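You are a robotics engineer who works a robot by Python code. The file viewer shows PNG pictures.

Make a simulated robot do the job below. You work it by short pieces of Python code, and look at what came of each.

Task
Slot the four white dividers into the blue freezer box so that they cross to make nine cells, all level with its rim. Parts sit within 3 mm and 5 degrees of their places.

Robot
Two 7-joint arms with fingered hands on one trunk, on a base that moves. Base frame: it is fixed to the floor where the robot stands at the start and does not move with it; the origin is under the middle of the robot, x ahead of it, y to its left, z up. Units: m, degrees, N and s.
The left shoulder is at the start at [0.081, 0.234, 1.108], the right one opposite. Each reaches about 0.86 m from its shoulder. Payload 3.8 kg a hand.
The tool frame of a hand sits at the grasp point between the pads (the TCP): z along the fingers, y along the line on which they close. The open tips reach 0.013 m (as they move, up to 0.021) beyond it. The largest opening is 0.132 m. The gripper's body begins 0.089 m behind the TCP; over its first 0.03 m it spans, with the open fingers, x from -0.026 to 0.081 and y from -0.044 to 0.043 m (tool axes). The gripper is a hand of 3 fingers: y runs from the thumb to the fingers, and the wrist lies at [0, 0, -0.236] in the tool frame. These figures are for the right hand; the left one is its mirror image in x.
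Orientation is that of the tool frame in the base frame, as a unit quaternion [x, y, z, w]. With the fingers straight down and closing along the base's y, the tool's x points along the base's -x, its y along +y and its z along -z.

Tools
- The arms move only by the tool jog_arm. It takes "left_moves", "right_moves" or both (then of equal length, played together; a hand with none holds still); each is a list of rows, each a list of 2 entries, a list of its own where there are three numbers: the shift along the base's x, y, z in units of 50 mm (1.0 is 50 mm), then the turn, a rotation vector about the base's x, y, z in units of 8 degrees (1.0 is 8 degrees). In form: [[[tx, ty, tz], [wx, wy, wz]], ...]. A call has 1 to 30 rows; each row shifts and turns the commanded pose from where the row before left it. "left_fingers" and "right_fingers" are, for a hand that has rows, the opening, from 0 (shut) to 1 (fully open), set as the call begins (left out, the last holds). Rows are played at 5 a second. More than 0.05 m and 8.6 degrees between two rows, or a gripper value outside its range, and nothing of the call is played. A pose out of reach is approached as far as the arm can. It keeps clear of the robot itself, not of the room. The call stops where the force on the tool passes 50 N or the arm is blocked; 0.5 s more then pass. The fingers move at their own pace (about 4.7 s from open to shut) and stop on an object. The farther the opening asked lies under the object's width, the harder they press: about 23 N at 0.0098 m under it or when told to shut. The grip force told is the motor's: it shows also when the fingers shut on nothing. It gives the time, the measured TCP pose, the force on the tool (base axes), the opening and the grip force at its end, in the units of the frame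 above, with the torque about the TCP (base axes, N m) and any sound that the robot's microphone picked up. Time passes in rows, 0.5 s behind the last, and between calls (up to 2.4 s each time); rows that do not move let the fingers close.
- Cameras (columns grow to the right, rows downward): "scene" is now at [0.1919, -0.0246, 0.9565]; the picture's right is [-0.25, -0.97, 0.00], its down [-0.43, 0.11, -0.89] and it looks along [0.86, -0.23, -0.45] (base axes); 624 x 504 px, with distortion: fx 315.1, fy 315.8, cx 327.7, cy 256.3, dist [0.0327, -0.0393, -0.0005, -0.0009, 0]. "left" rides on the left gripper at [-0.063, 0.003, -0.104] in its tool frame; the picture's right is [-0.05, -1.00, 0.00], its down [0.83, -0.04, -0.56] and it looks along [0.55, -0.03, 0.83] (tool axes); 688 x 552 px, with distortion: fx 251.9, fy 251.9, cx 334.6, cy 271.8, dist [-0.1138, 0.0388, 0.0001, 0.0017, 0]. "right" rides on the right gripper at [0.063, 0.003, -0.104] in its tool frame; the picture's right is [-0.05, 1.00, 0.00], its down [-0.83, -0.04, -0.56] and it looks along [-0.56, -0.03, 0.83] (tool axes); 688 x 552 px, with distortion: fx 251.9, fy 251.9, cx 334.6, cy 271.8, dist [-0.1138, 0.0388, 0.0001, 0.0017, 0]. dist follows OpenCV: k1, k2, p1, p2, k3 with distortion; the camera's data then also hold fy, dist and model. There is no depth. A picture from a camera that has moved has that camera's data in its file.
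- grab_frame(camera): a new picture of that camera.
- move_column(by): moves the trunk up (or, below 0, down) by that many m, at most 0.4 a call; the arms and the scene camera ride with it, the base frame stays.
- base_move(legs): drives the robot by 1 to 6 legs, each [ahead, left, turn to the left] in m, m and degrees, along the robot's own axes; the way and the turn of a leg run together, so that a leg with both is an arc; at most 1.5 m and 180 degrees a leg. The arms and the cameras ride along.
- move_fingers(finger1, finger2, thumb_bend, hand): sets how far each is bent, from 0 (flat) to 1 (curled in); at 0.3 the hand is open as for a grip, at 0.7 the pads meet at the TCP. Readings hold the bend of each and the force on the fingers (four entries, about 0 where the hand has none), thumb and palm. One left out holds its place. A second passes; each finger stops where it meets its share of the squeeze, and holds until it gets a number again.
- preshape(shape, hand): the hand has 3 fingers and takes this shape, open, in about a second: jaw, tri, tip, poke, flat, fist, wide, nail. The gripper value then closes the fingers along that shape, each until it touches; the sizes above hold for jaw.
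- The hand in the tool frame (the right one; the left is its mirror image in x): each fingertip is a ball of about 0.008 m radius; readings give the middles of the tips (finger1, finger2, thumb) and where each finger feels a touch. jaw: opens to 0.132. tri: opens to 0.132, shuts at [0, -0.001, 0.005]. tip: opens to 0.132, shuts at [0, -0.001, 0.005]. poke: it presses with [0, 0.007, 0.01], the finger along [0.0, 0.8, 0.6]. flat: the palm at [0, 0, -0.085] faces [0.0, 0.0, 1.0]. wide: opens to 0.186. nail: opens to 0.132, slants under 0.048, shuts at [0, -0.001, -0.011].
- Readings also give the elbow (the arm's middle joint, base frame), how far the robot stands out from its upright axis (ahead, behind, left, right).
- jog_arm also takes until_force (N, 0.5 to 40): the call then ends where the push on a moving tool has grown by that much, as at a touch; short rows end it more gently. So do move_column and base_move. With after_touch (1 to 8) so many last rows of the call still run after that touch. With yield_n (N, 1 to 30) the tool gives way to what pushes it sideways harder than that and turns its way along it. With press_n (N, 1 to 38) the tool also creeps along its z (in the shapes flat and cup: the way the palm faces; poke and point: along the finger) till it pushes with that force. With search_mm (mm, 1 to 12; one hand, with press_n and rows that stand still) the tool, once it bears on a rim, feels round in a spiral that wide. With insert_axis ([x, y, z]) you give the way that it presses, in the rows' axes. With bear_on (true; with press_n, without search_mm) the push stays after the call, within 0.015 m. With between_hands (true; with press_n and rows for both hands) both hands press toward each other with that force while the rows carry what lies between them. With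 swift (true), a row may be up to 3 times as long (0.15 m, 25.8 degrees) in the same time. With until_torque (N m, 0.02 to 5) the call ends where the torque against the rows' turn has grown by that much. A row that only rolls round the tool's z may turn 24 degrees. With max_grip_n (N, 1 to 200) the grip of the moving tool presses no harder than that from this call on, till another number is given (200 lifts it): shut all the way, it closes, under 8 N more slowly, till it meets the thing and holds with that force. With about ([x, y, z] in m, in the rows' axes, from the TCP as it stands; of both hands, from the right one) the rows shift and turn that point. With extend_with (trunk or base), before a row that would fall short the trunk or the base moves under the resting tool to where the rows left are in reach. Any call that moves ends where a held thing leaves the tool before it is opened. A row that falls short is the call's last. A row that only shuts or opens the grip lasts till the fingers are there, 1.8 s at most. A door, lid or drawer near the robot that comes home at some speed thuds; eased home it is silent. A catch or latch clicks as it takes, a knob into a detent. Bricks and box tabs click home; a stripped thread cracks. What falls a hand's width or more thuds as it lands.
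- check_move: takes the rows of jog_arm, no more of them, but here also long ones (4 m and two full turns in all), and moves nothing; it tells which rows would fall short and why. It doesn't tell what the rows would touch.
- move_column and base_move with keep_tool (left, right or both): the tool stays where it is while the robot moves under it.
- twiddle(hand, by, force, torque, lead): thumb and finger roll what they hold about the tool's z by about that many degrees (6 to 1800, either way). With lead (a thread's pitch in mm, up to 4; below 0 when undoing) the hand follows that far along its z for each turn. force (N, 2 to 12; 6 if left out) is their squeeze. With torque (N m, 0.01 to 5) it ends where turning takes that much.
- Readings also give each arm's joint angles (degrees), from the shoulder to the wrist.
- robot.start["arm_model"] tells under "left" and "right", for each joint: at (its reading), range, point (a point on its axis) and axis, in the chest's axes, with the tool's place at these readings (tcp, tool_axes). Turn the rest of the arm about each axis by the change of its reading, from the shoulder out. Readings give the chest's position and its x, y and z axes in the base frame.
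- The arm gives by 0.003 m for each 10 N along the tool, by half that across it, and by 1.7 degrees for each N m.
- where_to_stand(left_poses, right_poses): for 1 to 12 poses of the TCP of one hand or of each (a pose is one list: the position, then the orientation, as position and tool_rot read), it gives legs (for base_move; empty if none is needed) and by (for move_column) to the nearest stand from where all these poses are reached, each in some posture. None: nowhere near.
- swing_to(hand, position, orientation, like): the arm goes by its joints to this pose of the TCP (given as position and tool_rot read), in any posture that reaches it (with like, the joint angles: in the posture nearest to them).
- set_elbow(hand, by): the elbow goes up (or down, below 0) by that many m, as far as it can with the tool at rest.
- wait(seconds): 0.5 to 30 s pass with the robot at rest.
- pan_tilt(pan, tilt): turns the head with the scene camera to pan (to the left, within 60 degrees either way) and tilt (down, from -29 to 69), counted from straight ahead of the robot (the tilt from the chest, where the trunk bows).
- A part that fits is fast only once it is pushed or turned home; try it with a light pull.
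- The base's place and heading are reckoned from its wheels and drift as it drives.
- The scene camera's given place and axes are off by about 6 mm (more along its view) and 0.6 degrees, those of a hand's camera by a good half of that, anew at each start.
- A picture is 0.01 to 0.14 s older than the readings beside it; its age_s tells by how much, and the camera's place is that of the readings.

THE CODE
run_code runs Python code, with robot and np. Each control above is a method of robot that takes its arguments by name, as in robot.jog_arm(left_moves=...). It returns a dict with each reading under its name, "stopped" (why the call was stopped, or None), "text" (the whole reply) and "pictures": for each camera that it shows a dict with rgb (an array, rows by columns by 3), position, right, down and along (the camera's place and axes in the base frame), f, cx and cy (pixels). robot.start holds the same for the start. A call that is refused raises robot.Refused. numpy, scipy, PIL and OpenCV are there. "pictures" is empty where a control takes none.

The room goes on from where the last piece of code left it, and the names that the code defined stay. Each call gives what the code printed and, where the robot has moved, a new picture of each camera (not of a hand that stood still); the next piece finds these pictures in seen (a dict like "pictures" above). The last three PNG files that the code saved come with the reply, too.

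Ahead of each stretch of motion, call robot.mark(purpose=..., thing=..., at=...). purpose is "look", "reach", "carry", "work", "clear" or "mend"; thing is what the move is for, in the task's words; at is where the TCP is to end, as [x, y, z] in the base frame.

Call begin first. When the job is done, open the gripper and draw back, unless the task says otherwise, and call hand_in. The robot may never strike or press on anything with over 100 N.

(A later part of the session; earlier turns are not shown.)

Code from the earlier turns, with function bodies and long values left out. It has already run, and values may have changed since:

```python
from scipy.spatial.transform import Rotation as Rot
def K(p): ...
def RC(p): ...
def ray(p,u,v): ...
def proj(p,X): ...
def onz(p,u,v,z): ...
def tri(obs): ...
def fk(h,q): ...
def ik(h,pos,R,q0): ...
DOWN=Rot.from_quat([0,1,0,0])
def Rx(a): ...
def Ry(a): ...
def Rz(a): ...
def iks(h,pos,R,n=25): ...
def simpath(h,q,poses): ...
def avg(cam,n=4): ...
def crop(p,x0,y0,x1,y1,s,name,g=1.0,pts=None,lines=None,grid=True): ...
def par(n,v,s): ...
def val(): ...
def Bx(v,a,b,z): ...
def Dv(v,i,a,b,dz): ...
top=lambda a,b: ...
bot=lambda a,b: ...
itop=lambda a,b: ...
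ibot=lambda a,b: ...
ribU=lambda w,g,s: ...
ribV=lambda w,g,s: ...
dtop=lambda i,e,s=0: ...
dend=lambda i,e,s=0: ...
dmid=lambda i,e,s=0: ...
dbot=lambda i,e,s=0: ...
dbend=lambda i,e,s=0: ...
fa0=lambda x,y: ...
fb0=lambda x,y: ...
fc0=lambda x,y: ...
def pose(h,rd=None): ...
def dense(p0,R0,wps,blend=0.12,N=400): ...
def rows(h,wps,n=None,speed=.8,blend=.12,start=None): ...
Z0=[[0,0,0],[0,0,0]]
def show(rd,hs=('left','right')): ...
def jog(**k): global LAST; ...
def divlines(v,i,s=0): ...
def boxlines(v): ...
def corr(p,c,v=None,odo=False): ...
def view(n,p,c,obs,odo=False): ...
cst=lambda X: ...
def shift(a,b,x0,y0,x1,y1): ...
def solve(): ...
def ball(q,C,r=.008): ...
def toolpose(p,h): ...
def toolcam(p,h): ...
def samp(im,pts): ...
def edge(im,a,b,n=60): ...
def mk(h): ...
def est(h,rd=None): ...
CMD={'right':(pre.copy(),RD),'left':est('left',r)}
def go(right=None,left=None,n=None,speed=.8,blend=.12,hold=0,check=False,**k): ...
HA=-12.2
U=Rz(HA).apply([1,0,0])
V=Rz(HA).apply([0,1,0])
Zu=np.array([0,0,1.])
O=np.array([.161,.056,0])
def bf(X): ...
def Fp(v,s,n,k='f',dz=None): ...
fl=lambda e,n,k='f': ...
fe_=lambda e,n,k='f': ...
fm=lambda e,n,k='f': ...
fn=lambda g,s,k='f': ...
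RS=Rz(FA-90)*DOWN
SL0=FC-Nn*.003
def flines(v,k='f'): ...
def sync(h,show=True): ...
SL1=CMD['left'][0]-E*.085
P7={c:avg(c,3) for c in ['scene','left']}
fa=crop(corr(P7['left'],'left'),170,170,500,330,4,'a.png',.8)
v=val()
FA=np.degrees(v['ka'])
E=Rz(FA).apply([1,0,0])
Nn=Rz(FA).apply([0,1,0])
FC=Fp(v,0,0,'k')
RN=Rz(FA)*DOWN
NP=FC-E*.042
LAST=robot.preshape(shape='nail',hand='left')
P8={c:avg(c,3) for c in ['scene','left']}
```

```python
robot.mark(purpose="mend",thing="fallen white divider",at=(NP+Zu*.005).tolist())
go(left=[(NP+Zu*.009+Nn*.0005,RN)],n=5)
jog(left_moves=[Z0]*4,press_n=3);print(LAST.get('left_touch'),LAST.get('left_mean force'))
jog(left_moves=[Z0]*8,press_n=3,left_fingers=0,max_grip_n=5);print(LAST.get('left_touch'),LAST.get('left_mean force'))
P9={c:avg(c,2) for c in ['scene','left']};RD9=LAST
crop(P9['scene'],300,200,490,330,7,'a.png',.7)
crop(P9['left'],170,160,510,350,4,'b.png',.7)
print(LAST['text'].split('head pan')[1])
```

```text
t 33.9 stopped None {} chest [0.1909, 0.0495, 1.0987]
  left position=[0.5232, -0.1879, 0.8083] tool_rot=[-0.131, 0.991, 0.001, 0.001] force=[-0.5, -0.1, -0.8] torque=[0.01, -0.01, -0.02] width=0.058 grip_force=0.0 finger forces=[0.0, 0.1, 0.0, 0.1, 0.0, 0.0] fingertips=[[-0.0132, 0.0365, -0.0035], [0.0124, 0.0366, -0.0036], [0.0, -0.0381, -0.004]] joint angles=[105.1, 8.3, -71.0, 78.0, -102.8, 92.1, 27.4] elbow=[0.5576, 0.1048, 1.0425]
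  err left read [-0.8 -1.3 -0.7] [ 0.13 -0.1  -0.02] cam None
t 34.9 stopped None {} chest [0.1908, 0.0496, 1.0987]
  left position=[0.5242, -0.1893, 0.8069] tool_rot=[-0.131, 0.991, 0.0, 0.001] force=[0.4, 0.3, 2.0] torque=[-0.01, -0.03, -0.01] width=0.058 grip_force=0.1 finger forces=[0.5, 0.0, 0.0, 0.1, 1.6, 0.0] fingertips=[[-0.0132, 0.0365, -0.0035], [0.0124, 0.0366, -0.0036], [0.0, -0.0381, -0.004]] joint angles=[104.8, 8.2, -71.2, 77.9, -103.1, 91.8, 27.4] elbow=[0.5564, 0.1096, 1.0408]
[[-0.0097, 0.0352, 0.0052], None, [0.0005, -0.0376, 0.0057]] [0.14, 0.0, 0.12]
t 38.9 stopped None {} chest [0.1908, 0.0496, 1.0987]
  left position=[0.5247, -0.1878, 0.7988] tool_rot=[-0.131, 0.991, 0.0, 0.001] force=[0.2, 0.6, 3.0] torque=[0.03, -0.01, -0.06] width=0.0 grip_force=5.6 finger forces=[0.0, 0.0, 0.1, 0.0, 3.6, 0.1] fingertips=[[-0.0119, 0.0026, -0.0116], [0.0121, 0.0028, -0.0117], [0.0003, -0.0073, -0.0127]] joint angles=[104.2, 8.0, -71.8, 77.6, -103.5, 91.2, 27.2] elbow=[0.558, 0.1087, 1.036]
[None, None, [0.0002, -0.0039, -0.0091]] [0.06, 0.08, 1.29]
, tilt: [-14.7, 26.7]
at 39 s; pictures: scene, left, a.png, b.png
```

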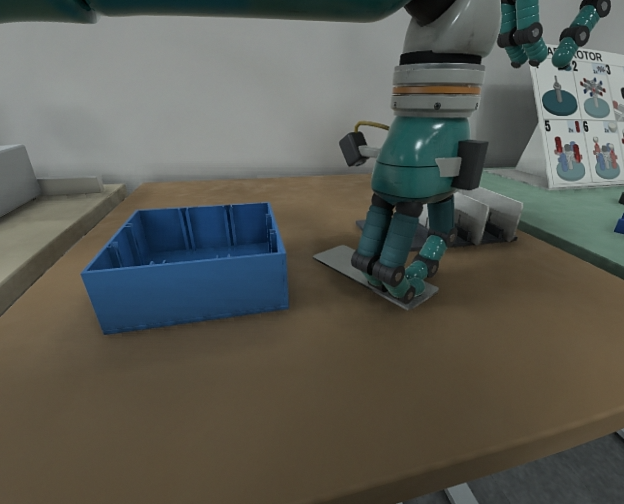

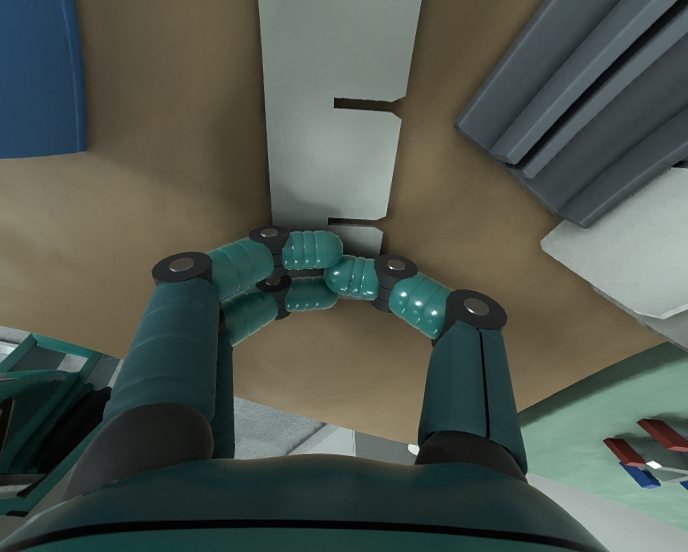

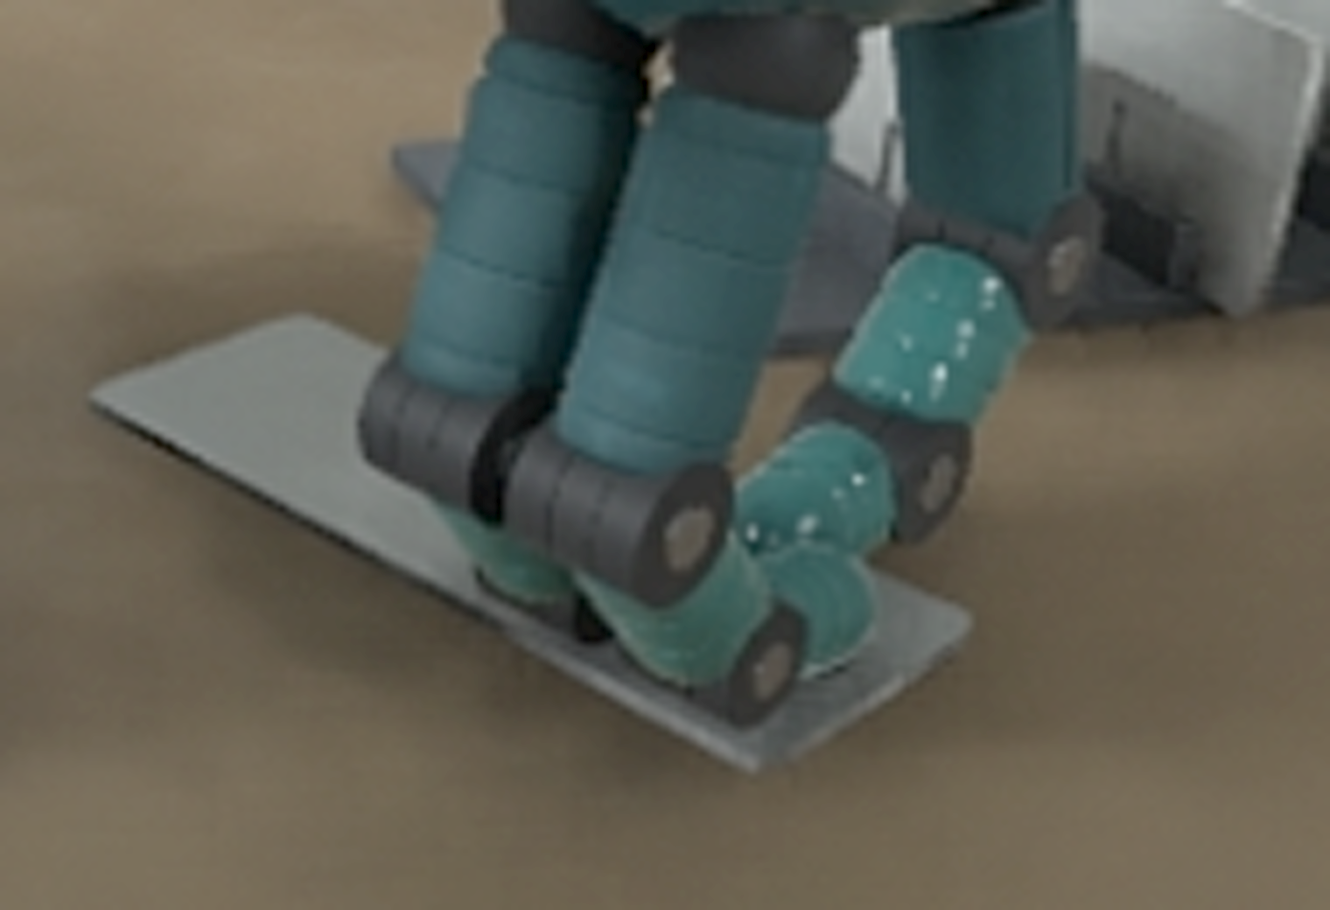

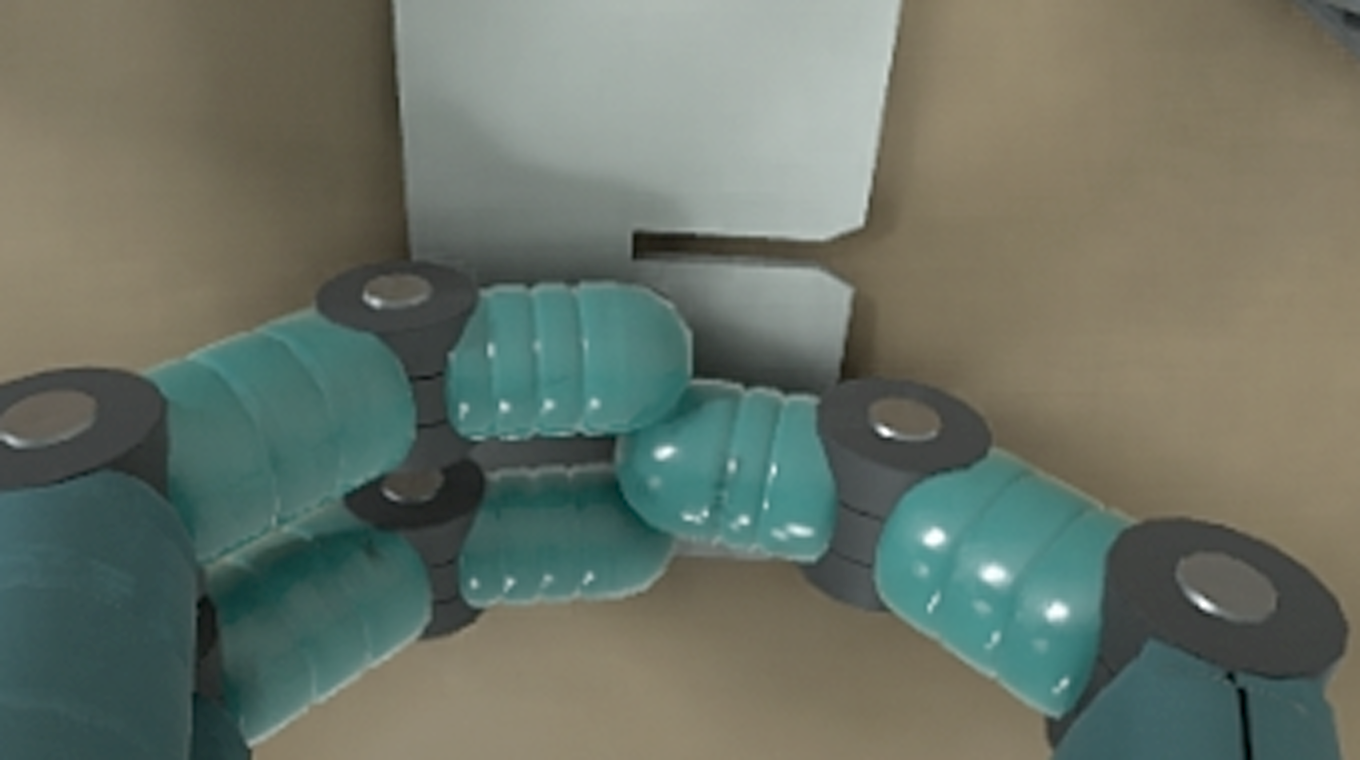

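```python
sync('left')
robot.mark(purpose="mend",thing="fallen white divider",at=(NP+Zu*.003).tolist())
go(left=[(NP+Zu*.009+Nn*.001,RN)],n=3,hold=6,left_fingers=.047/.132)
P9={c:avg(c,2) for c in ['scene','left']};RD9=LAST
crop(P9['scene'],300,200,490,330,7,'a.png',.7)
crop(corr(P9['left'],'left'),170,160,510,350,4,'b.png',.7,lines=flines(v,'k'))
p,R=toolpose(P9['left'],'left');print(R.inv().apply(Fp(v,-.042,0,'k')-p))
```

```text
sync left read [  0.7  -1.2 -10.2] [ 0.02 -0.11 -0.02] cam [ -0.4  -1.3 -10.5] [-0.06 -0.16  0.02]
t 40.8 stopped None {} chest [0.1909, 0.0495, 1.0987]
  left position=[0.5237, -0.1876, 0.8089] tool_rot=[-0.131, 0.991, 0.001, 0.001] force=[-0.2, 0.4, 0.1] torque=[-0.02, -0.02, 0.03] width=0.0442 grip_force=0.0 finger forces=[0.0, 0.0, 0.0, 0.0, 0.1, 0.1] fingertips=[[-0.0118, 0.0307, -0.0111], [0.0113, 0.0312, -0.0112], [0.0004, -0.0318, -0.0113]] joint angles=[105.0, 8.6, -71.1, 78.5, -102.8, 92.1, 27.6] elbow=[0.5599, 0.1125, 1.0408]
  err left read [-0.1 -1.4 -0.1] [ 0.13 -0.1  -0.02] cam None
[-0.0007 -0.0007  0.0068]
at 41 s; pictures: scene, left, a.png, b.png
```

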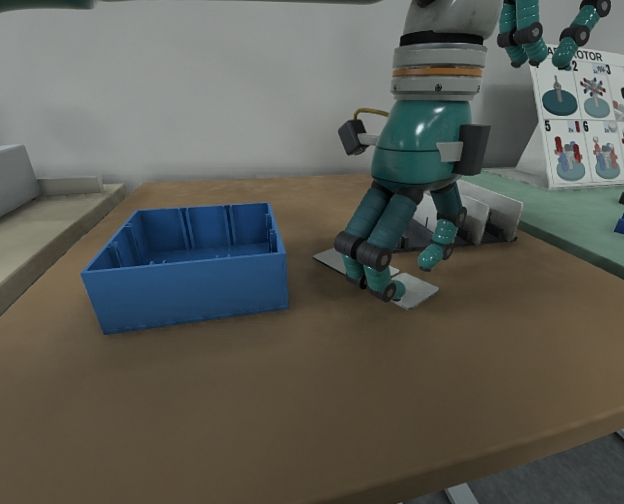

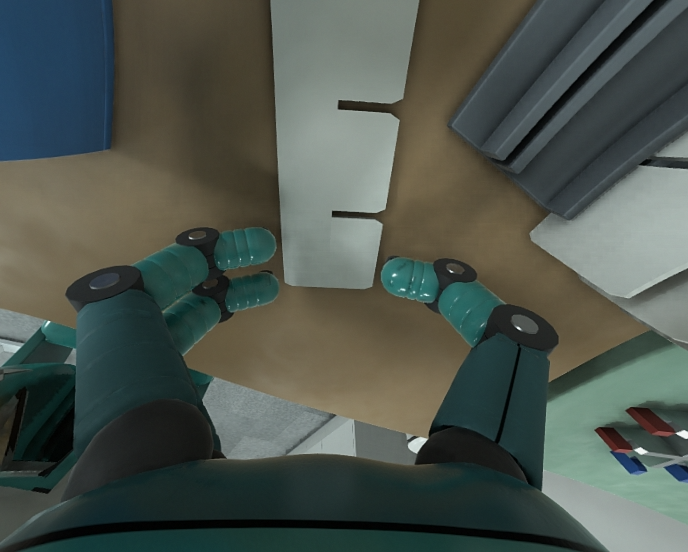

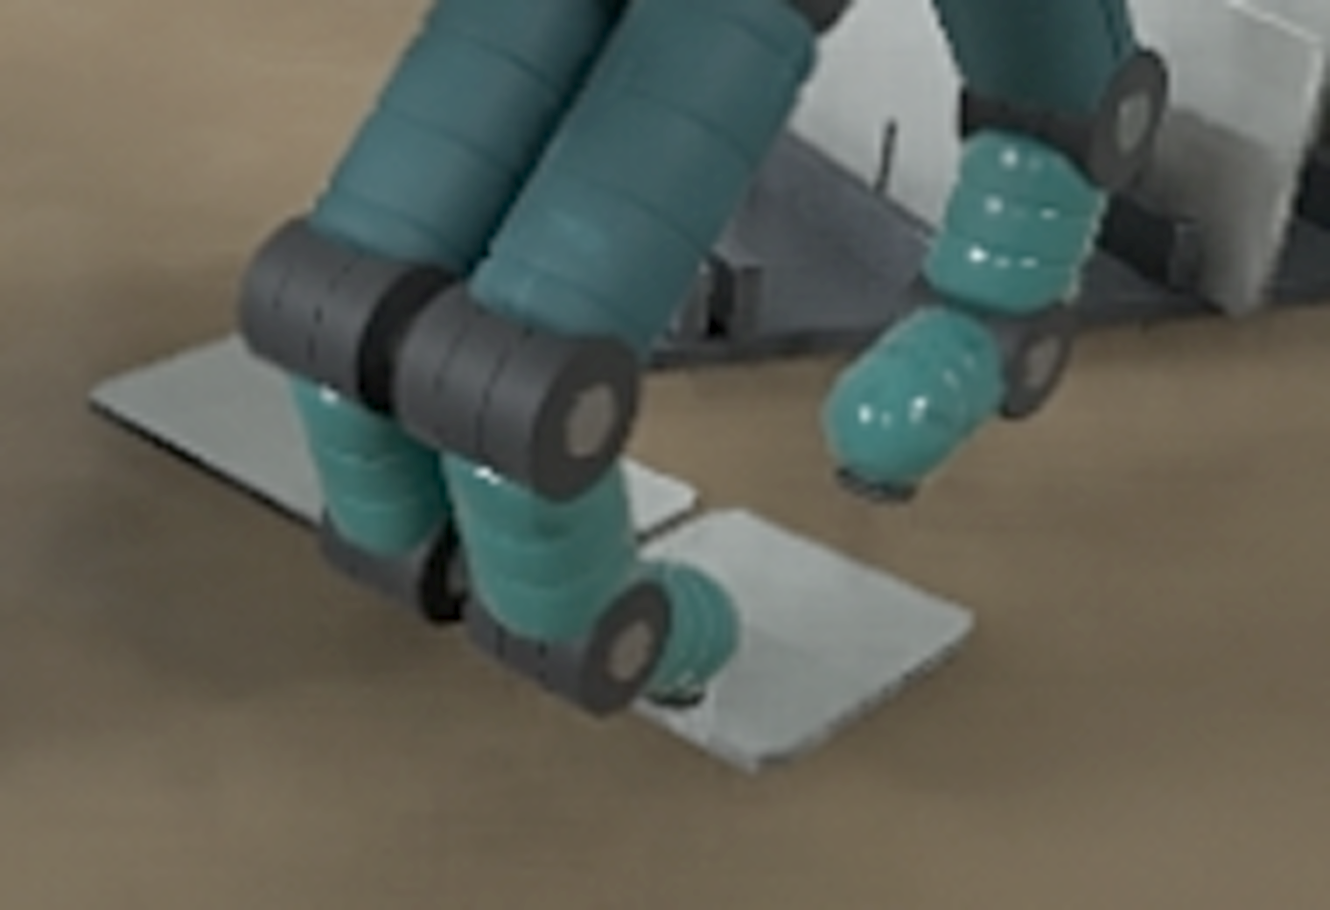

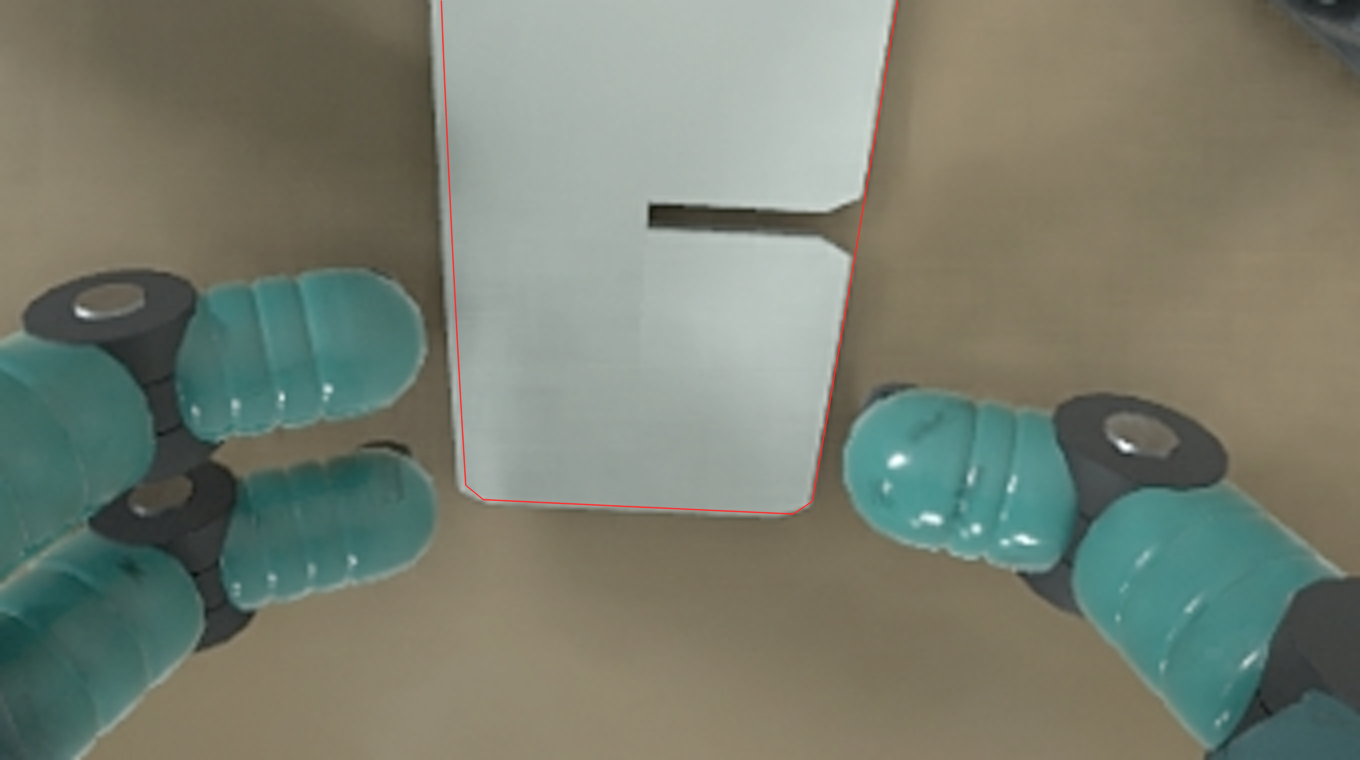

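```python
robot.mark(purpose="mend",thing="fallen white divider",at=(NP-Zu*.001).tolist())
go(left=[(NP+Zu*.0005+Nn*.001,RN)],n=3)
jog(left_moves=[Z0]*6,press_n=4);print(LAST.get('left_touch'),LAST.get('left_mean force'))
if LAST['left_position'][2]<.8005:
    jog(left_moves=[Z0]*5,press_n=4,left_fingers=0,max_grip_n=5);print(LAST.get('left_touch'),LAST.get('left_mean force'))
P9={c:avg(c,2) for c in ['scene','left']};RD9=LAST
crop(P9['scene'],300,200,490,330,7,'a.png',.7)
crop(P9['left'],170,160,510,350,4,'b.png',.7)
```

```text
t 41.8 stopped None {} chest [0.1909, 0.0495, 1.0987]
  left position=[0.5245, -0.186, 0.7994] tool_rot=[-0.131, 0.991, 0.001, 0.001] force=[-0.5, 0.2, 0.3] torque=[0.0, 0.0, 0.01] width=0.0442 grip_force=0.1 finger forces=[0.1, 0.0, 0.1, 0.1, 0.0, 0.0] fingertips=[[-0.0118, 0.0307, -0.0111], [0.0113, 0.0312, -0.0112], [0.0004, -0.0318, -0.0113]] joint angles=[104.3, 8.5, -71.7, 78.1, -103.3, 91.3, 27.3] elbow=[0.5581, 0.1093, 1.0386]
  err left read [ 0.7  0.2 -1.1] [ 0.13 -0.1  -0.02] cam None
t 43.2 stopped None {} chest [0.1907, 0.0497, 1.0987]
  left position=[0.5245, -0.1858, 0.7964] tool_rot=[-0.132, 0.991, 0.001, 0.001] force=[0.5, 0.5, 5.2] torque=[0.11, 0.06, -0.03] width=0.0446 grip_force=0.1 finger forces=[2.0, 2.8, 0.0, 0.0, 0.0, 0.0] fingertips=[[-0.0118, 0.0307, -0.0111], [0.0113, 0.0312, -0.0112], [0.0004, -0.0318, -0.0113]] joint angles=[104.1, 8.4, -71.9, 77.8, -103.4, 91.2, 27.1] elbow=[0.5597, 0.1099, 1.0376]
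[[-0.0108, 0.0263, -0.0029], [0.0118, 0.0273, -0.0036], None] [-0.04, 0.45, 2.89]
t 44.8 stopped None {} chest [0.1907, 0.0497, 1.0987]
  left position=[0.5243, -0.1859, 0.7965] tool_rot=[-0.132, 0.991, 0.0, 0.001] force=[0.6, 0.2, 4.2] torque=[0.07, 0.02, 0.0] width=0.0421 grip_force=4.9 finger forces=[3.2, 2.7, 0.1, 0.1, 4.6, 0.1] fingertips=[[-0.0117, 0.029, -0.0117], [0.0118, 0.0288, -0.0108], [-0.0007, -0.0293, -0.0121]] joint angles=[104.1, 8.4, -71.9, 78.0, -103.5, 91.1, 27.2] elbow=[0.5597, 0.1099, 1.0376]
[[-0.011, 0.0249, -0.0046], [0.0138, 0.0248, -0.0051], [-0.0024, -0.0233, -0.0038]] [0.03, 0.41, 3.42]
at 45 s; pictures: scene, left, a.png, b.png
```

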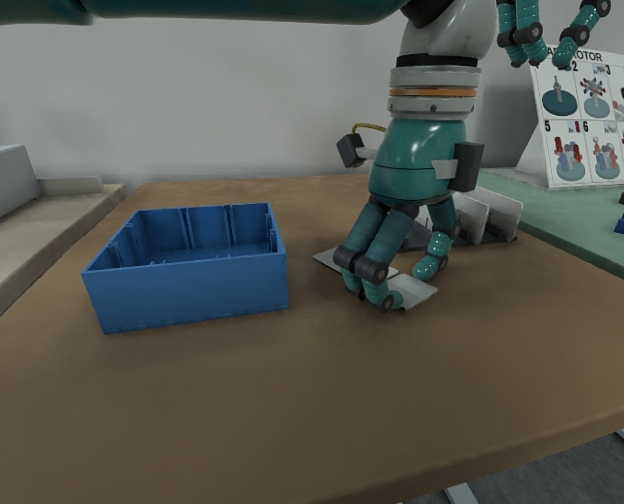

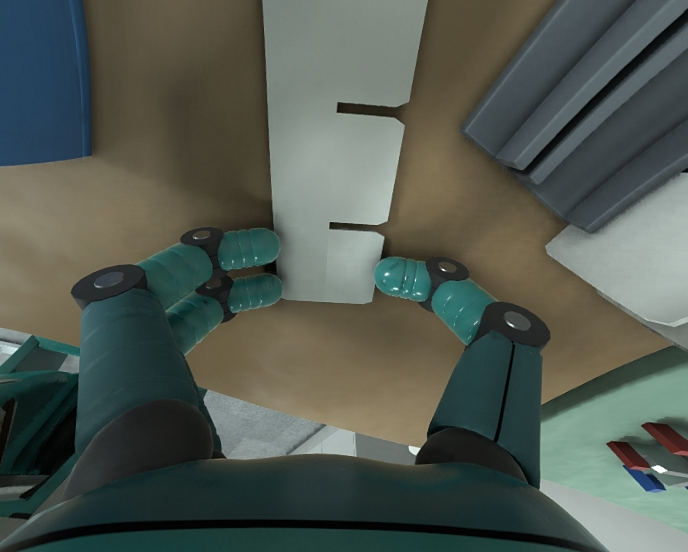

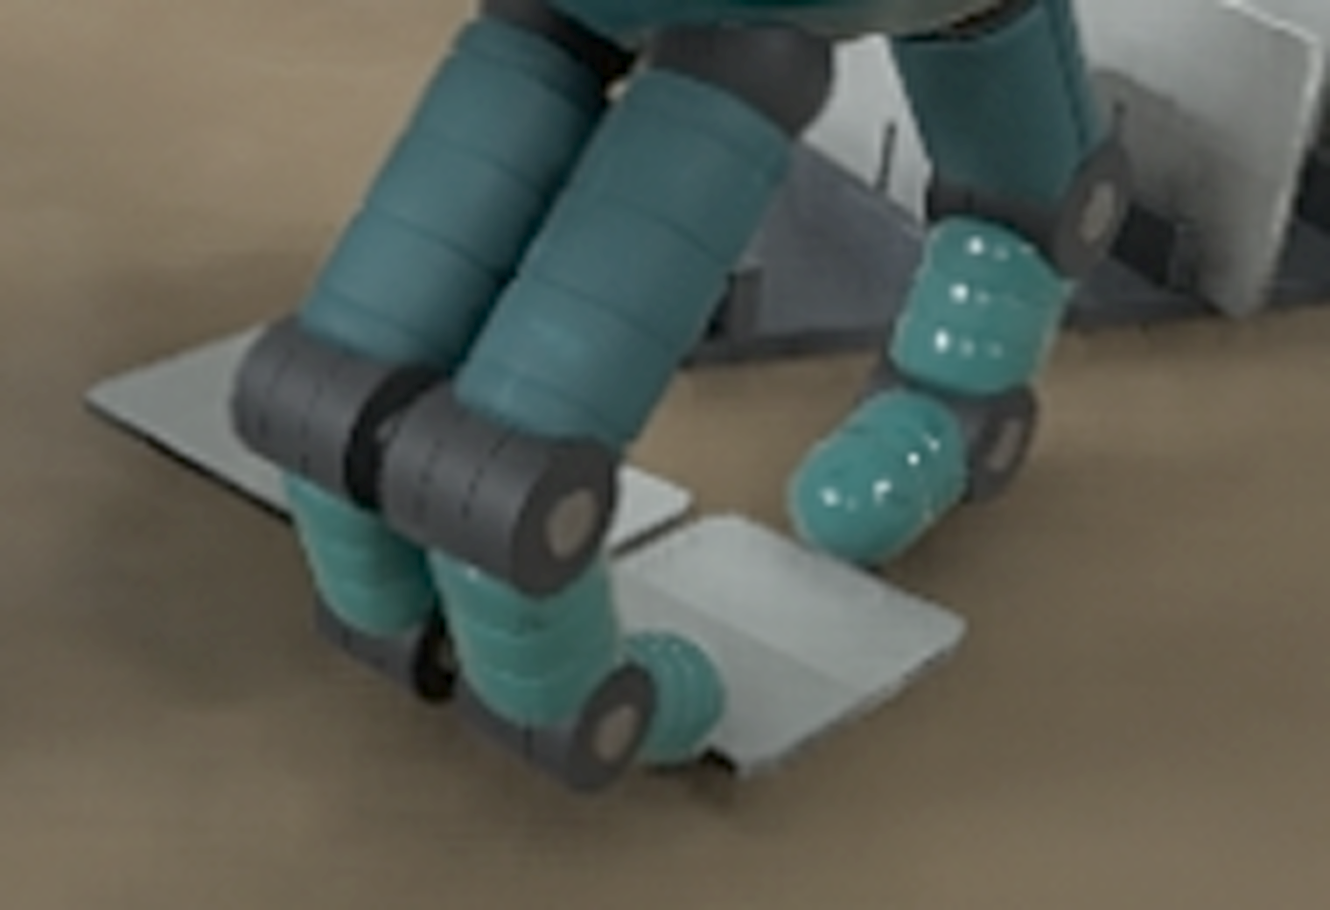

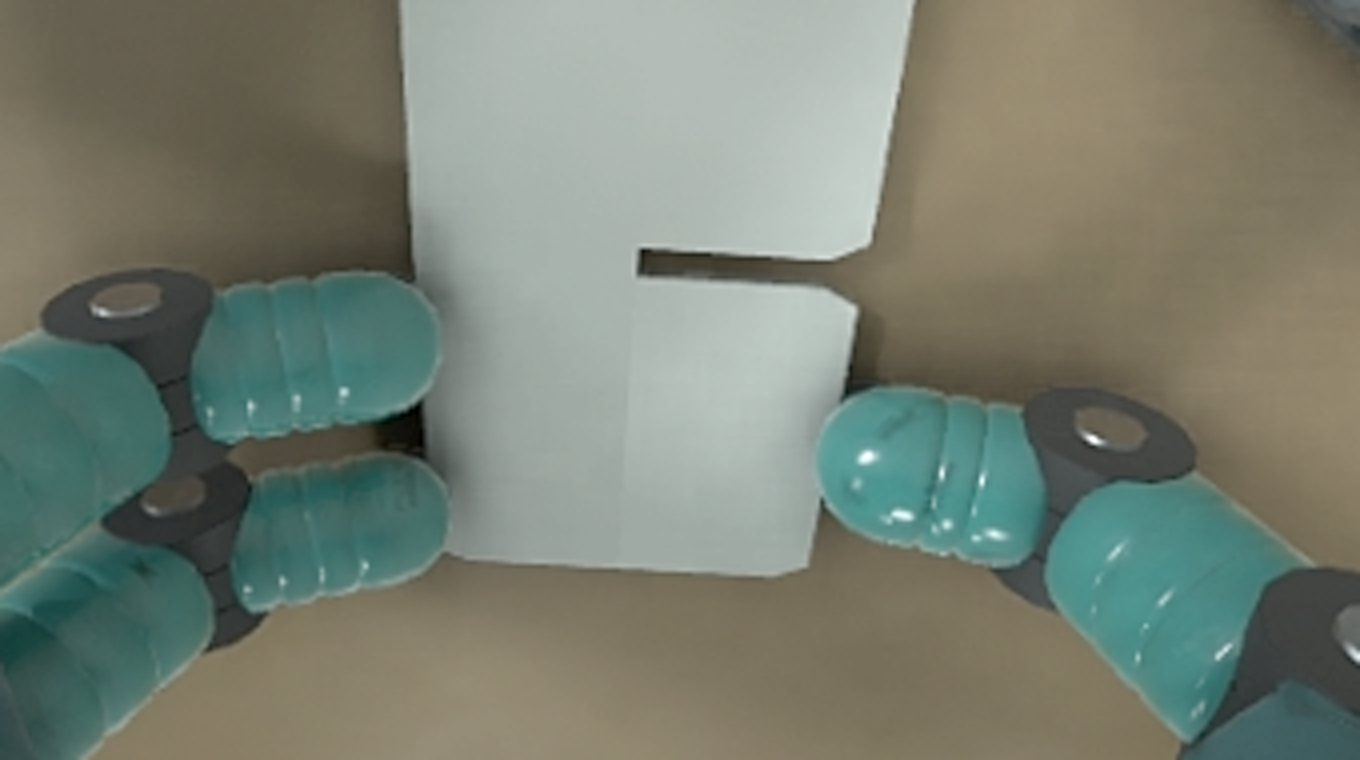

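```python
sync('left')
robot.mark(purpose="mend",thing="fallen white divider",at=(CMD['left'][0]+Zu*.016).tolist())
go(left=[(CMD['left'][0]+Zu*.016,CMD['left'][1])],n=3);print(LAST.get('left_touch'))
P10={c:avg(c,2) for c in ['scene','left']};RD10=LAST
crop(P10['scene'],300,190,490,320,7,'a.png',.7)
fb=crop(P10['left'],210,0,470,330,4,'b.png',.7)
```

```text
sync left read [ 0.5  0.3 -4. ] [ 0.02 -0.11  0.09] cam [ 0.5  1.8 -2.6] [-0.06 -0.24 -0.02]
t 45.8 stopped None {} chest [0.1909, 0.0495, 1.0987]
  left position=[0.5236, -0.185, 0.811] tool_rot=[-0.132, 0.991, -0.001, 0.001] force=[-0.1, -0.2, -0.3] torque=[-0.02, -0.01, 0.01] width=0.0419 grip_force=5.2 finger forces=[1.4, 2.0, 0.0, 0.0, 3.1, 0.0] fingertips=[[-0.0117, 0.029, -0.0117], [0.0118, 0.0288, -0.0108], [-0.0007, -0.0293, -0.0121]] joint angles=[105.2, 8.9, -71.0, 78.7, -102.5, 92.2, 27.7] elbow=[0.5597, 0.1118, 1.0407]
  err left read [-0.7 -0.2 -2.5] [-0.08  0.05  0.06] cam None
[[-0.0087, 0.0248, -0.0042], [0.0128, 0.0248, -0.0032], [-0.0016, -0.0231, -0.0039]]
at 46 s; pictures: scene, left, a.png, b.png
```

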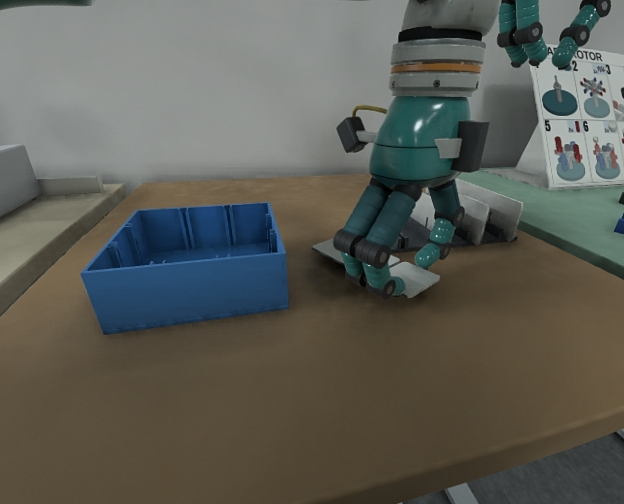

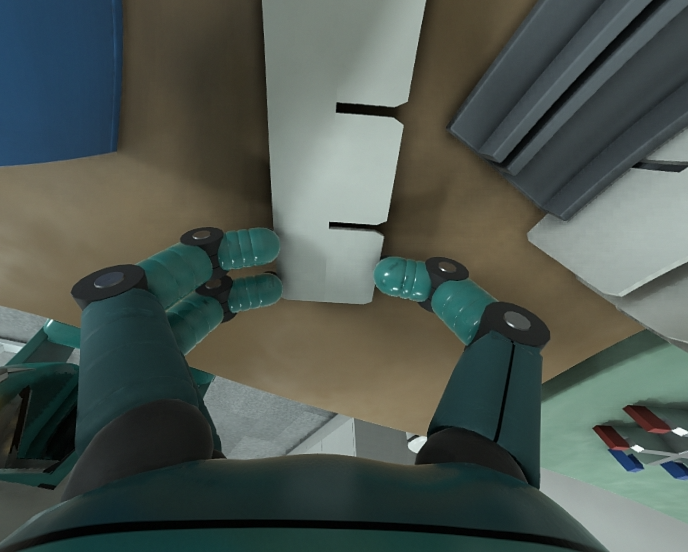

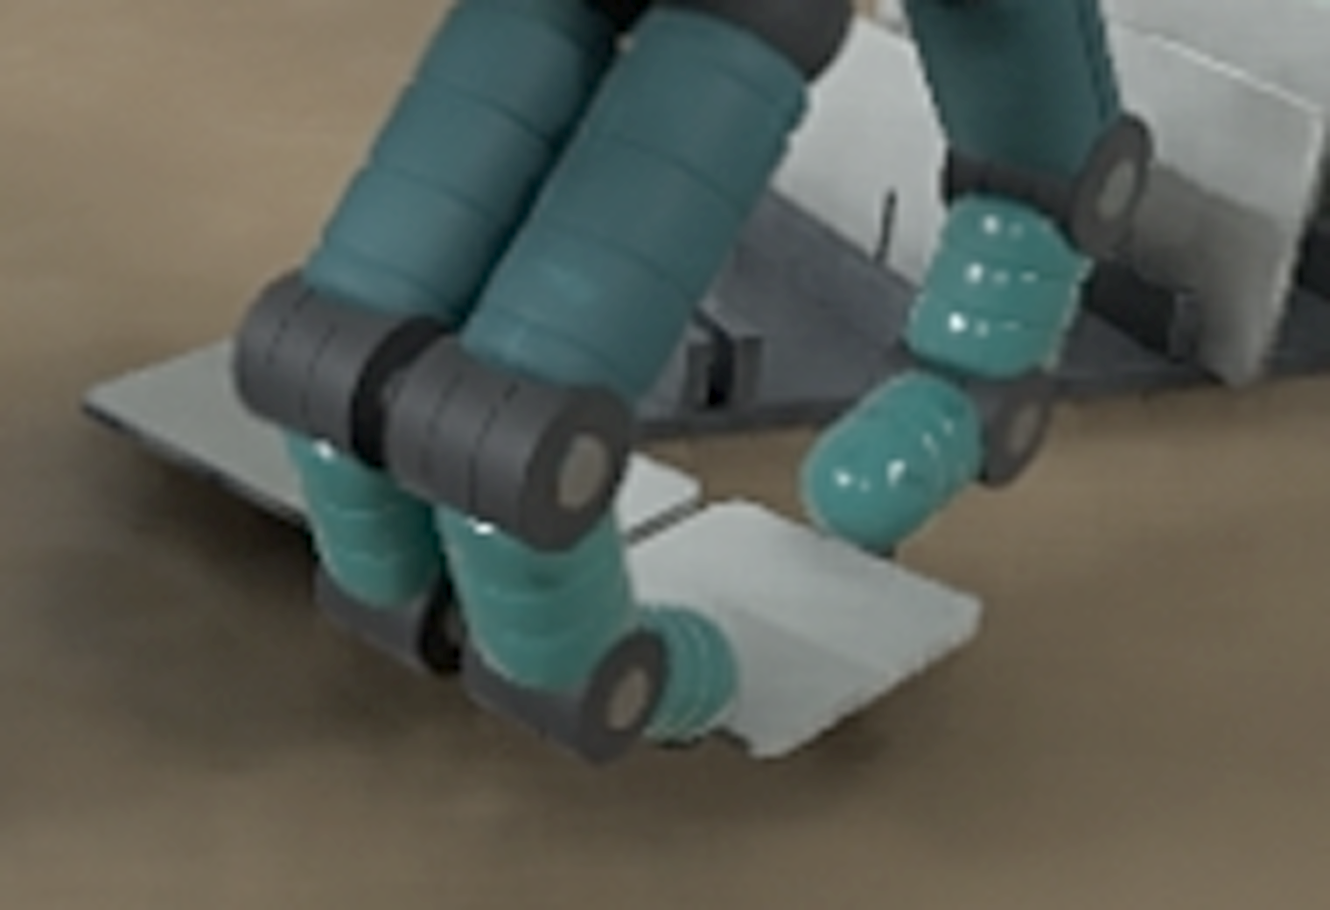

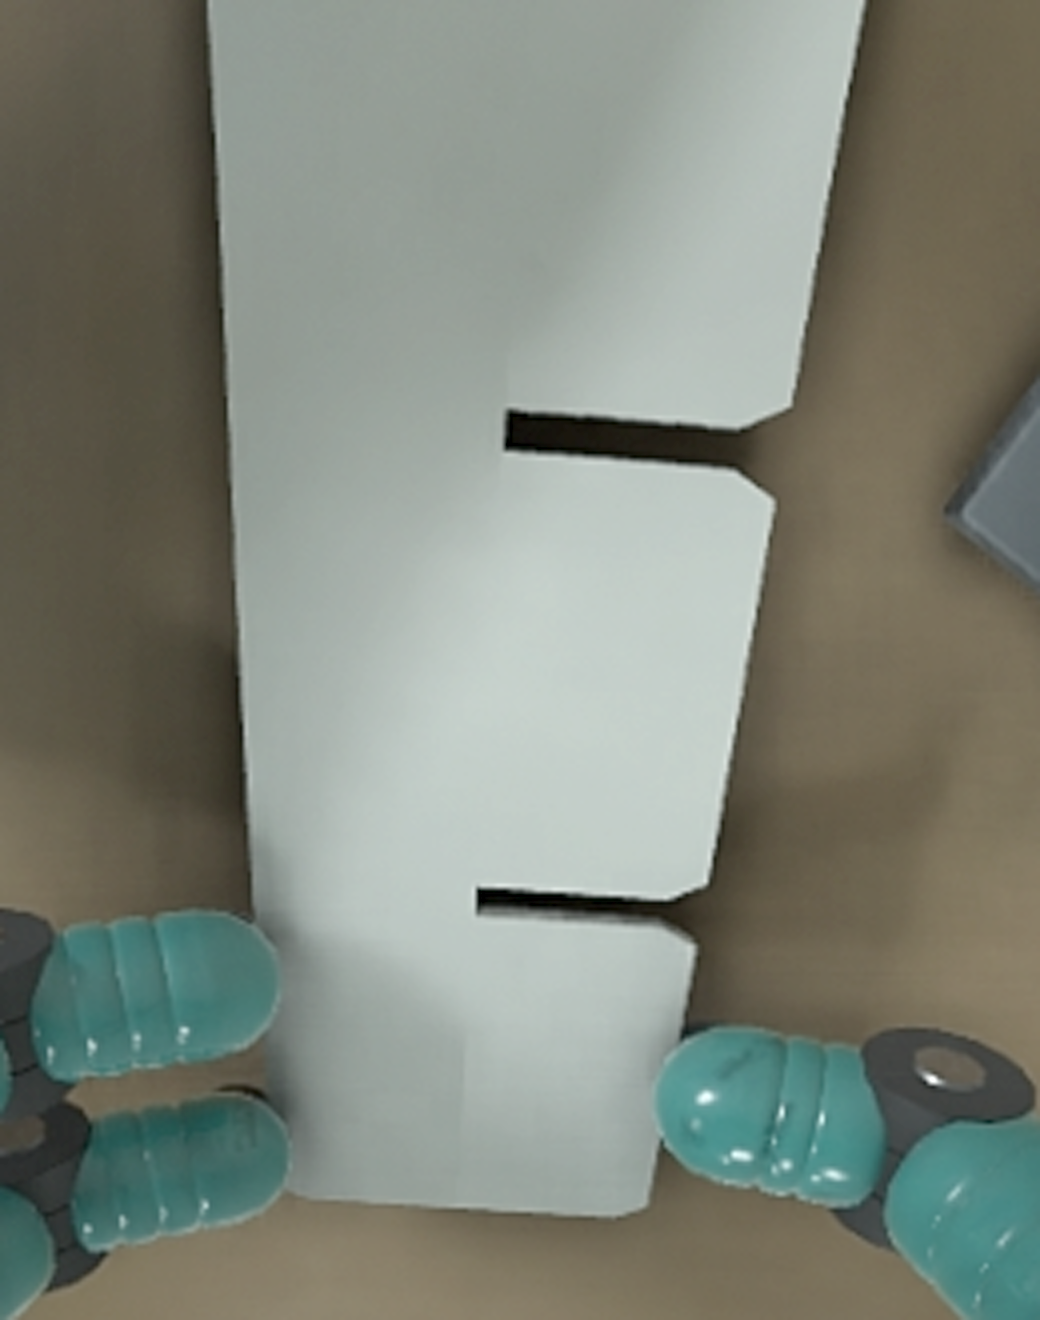

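```python
RL2=Rz(HA)*Rx(-75)*DOWN;RR2=Rz(HA)*Rx(15)*DOWN
HL=O+U*.40-V*.14+Zu*.935
GR=HL+RL2.apply([-.042,-.0115,-.005])
GRpre=GR-RR2.apply([0,0,.055])
robot.mark(purpose="mend",thing="fallen white divider",at=HL.tolist())
wl=[(CMD['left'][0]+Zu*.04,CMD['left'][1]),(HL,RL2)]
wr=[(CMD['right'][0]*.85+GRpre*.15,Rz(HA)*Rx(12)*DOWN),(GRpre,RR2)]
ml=rows('left',wl,14,start=CMD['left'])+[Z0]*3
mr=[Z0]*9+rows('right',[(GRpre,RR2)],8,start=CMD['right'])
t=robot.check_move(left_moves=ml,right_moves=mr)['text'];print(t)
if 'every row' in t:
    jog(left_moves=ml,right_moves=mr)
    CMD['left']=(HL,RL2);CMD['right']=(GRpre,RR2)
    P11={c:avg(c,2) for c in ['scene','left','right']};RD11=LAST
```

```text
every row is in reach
left fingertips at the last pose, as now bent (base frame): [[0.538, -0.151, 0.908], [0.515, -0.146, 0.908], [0.524, -0.162, 0.964]]
right fingertips at the last pose, as now bent (base frame): [[0.554, -0.164, 1.002], [0.577, -0.169, 1.002], [0.557, -0.205, 0.992]]
t 49.7 stopped None {} chest [0.1909, 0.0496, 1.0987]
  left position=[0.522, -0.166, 0.9326] tool_rot=[0.086, 0.79, -0.604, -0.067] force=[0.6, -0.1, -0.1] torque=[0.03, 0.02, 0.01] width=0.0419 grip_force=4.9 finger forces=[1.5, 2.0, 0.0, 0.0, 3.2, 0.1] fingertips=[[-0.0117, 0.029, -0.0117], [0.0118, 0.0288, -0.0108], [-0.0007, -0.0293, -0.0121]] joint angles=[69.4, 39.8, -49.3, 116.6, -96.5, 33.9, -21.3] elbow=[0.5453, 0.3468, 0.9248]
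  right position=[0.5624, -0.1854, 1.0018] tool_rot=[0.105, 0.986, 0.13, 0.015] force=[0.5, 0.8, -0.3] torque=[0.01, 0.01, -0.05] width=0.025 grip_force=0.1 finger forces=[0.1, 0.0, 0.0, 0.0, 0.0, 0.0] fingertips=[[0.0116, 0.0207, 0.0053], [-0.0129, 0.0204, 0.0058], [-0.0008, -0.0205, 0.0043]] joint angles=[97.6, 71.9, -45.3, 114.2, -72.3, 94.2, 158.8] elbow=[0.368, -0.4598, 1.129]
at 50 s; pictures: scene, right, left
```

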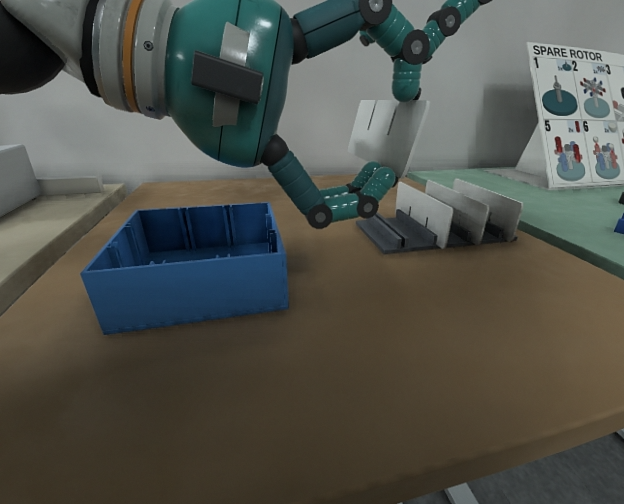

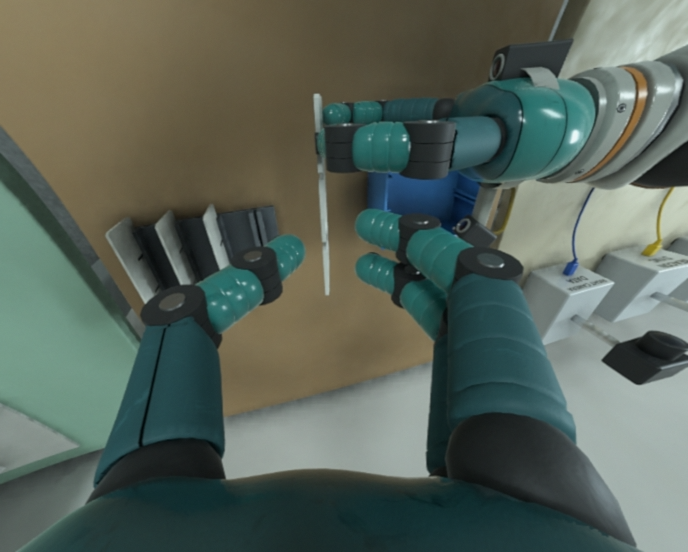

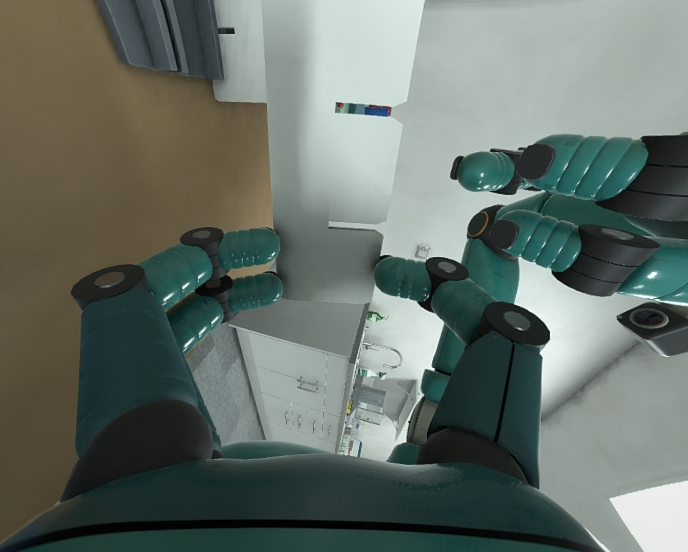

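```python
def plines(p,R,notch_top,v,s=0):
    L,H,c,g=v['L'],v['H'],v['ch'],v['g'];w=.0017;m=.0037;d=.0045
    o=[(-L+c,0),(-g-m,0),(-g-w,d),(-g-w,H/2),(-g+w,H/2),(-g+w,d),(-g+m,0),(g-m,0),(g-w,d),(g-w,H/2),(g+w,H/2),(g+w,d),(g+m,0),(L-c,0),(L,c),(L,H-c),(L-c,H),(-L+c,H),(-L,H-c),(-L,c)]
    P_=[p+R.apply([a,s*v['th']/2,z if notch_top else H-z]) for a,z in o];return [(P_[k],P_[(k+1)%len(o)]) for k in range(len(o))]
pl,Rl=toolpose(P11['left'],'left');pr,Rr_=toolpose(P11['right'],'right')
print('left err',(pl-HL)*1000,'right err',(pr-GRpre)*1000)
pp=pl+Rl.apply([-.0422,-.0235,-.0052]);Rp=Rl*RL2.inv()*RR2
print('plate in right tool',Rr_.inv().apply(pp-pr),np.degrees((Rr_.inv()*Rp).as_rotvec()))
crop(corr(P11['right'],'right'),260,80,400,310,5,'a.png',.8,lines=plines(pp,Rp,True,v))
crop(corr(P11['scene'],'scene'),335,85,445,195,9,'b.png',.8,lines=plines(pp,Rp,True,v,1))
crop(corr(P11['left'],'left'),230,80,450,320,4,'c.png',1.2,lines=plines(pp,Rp,True,v,1))
```

```text
left err [ 0.2178 -0.4188 -2.2125] right err [ 1.8534  1.9719 -0.3781]
plate in right tool [ 0.0009 -0.0032  0.0442] [-0.1061  0.1847  0.2655]
at 50 s; pictures: a.png, b.png, c.png
```

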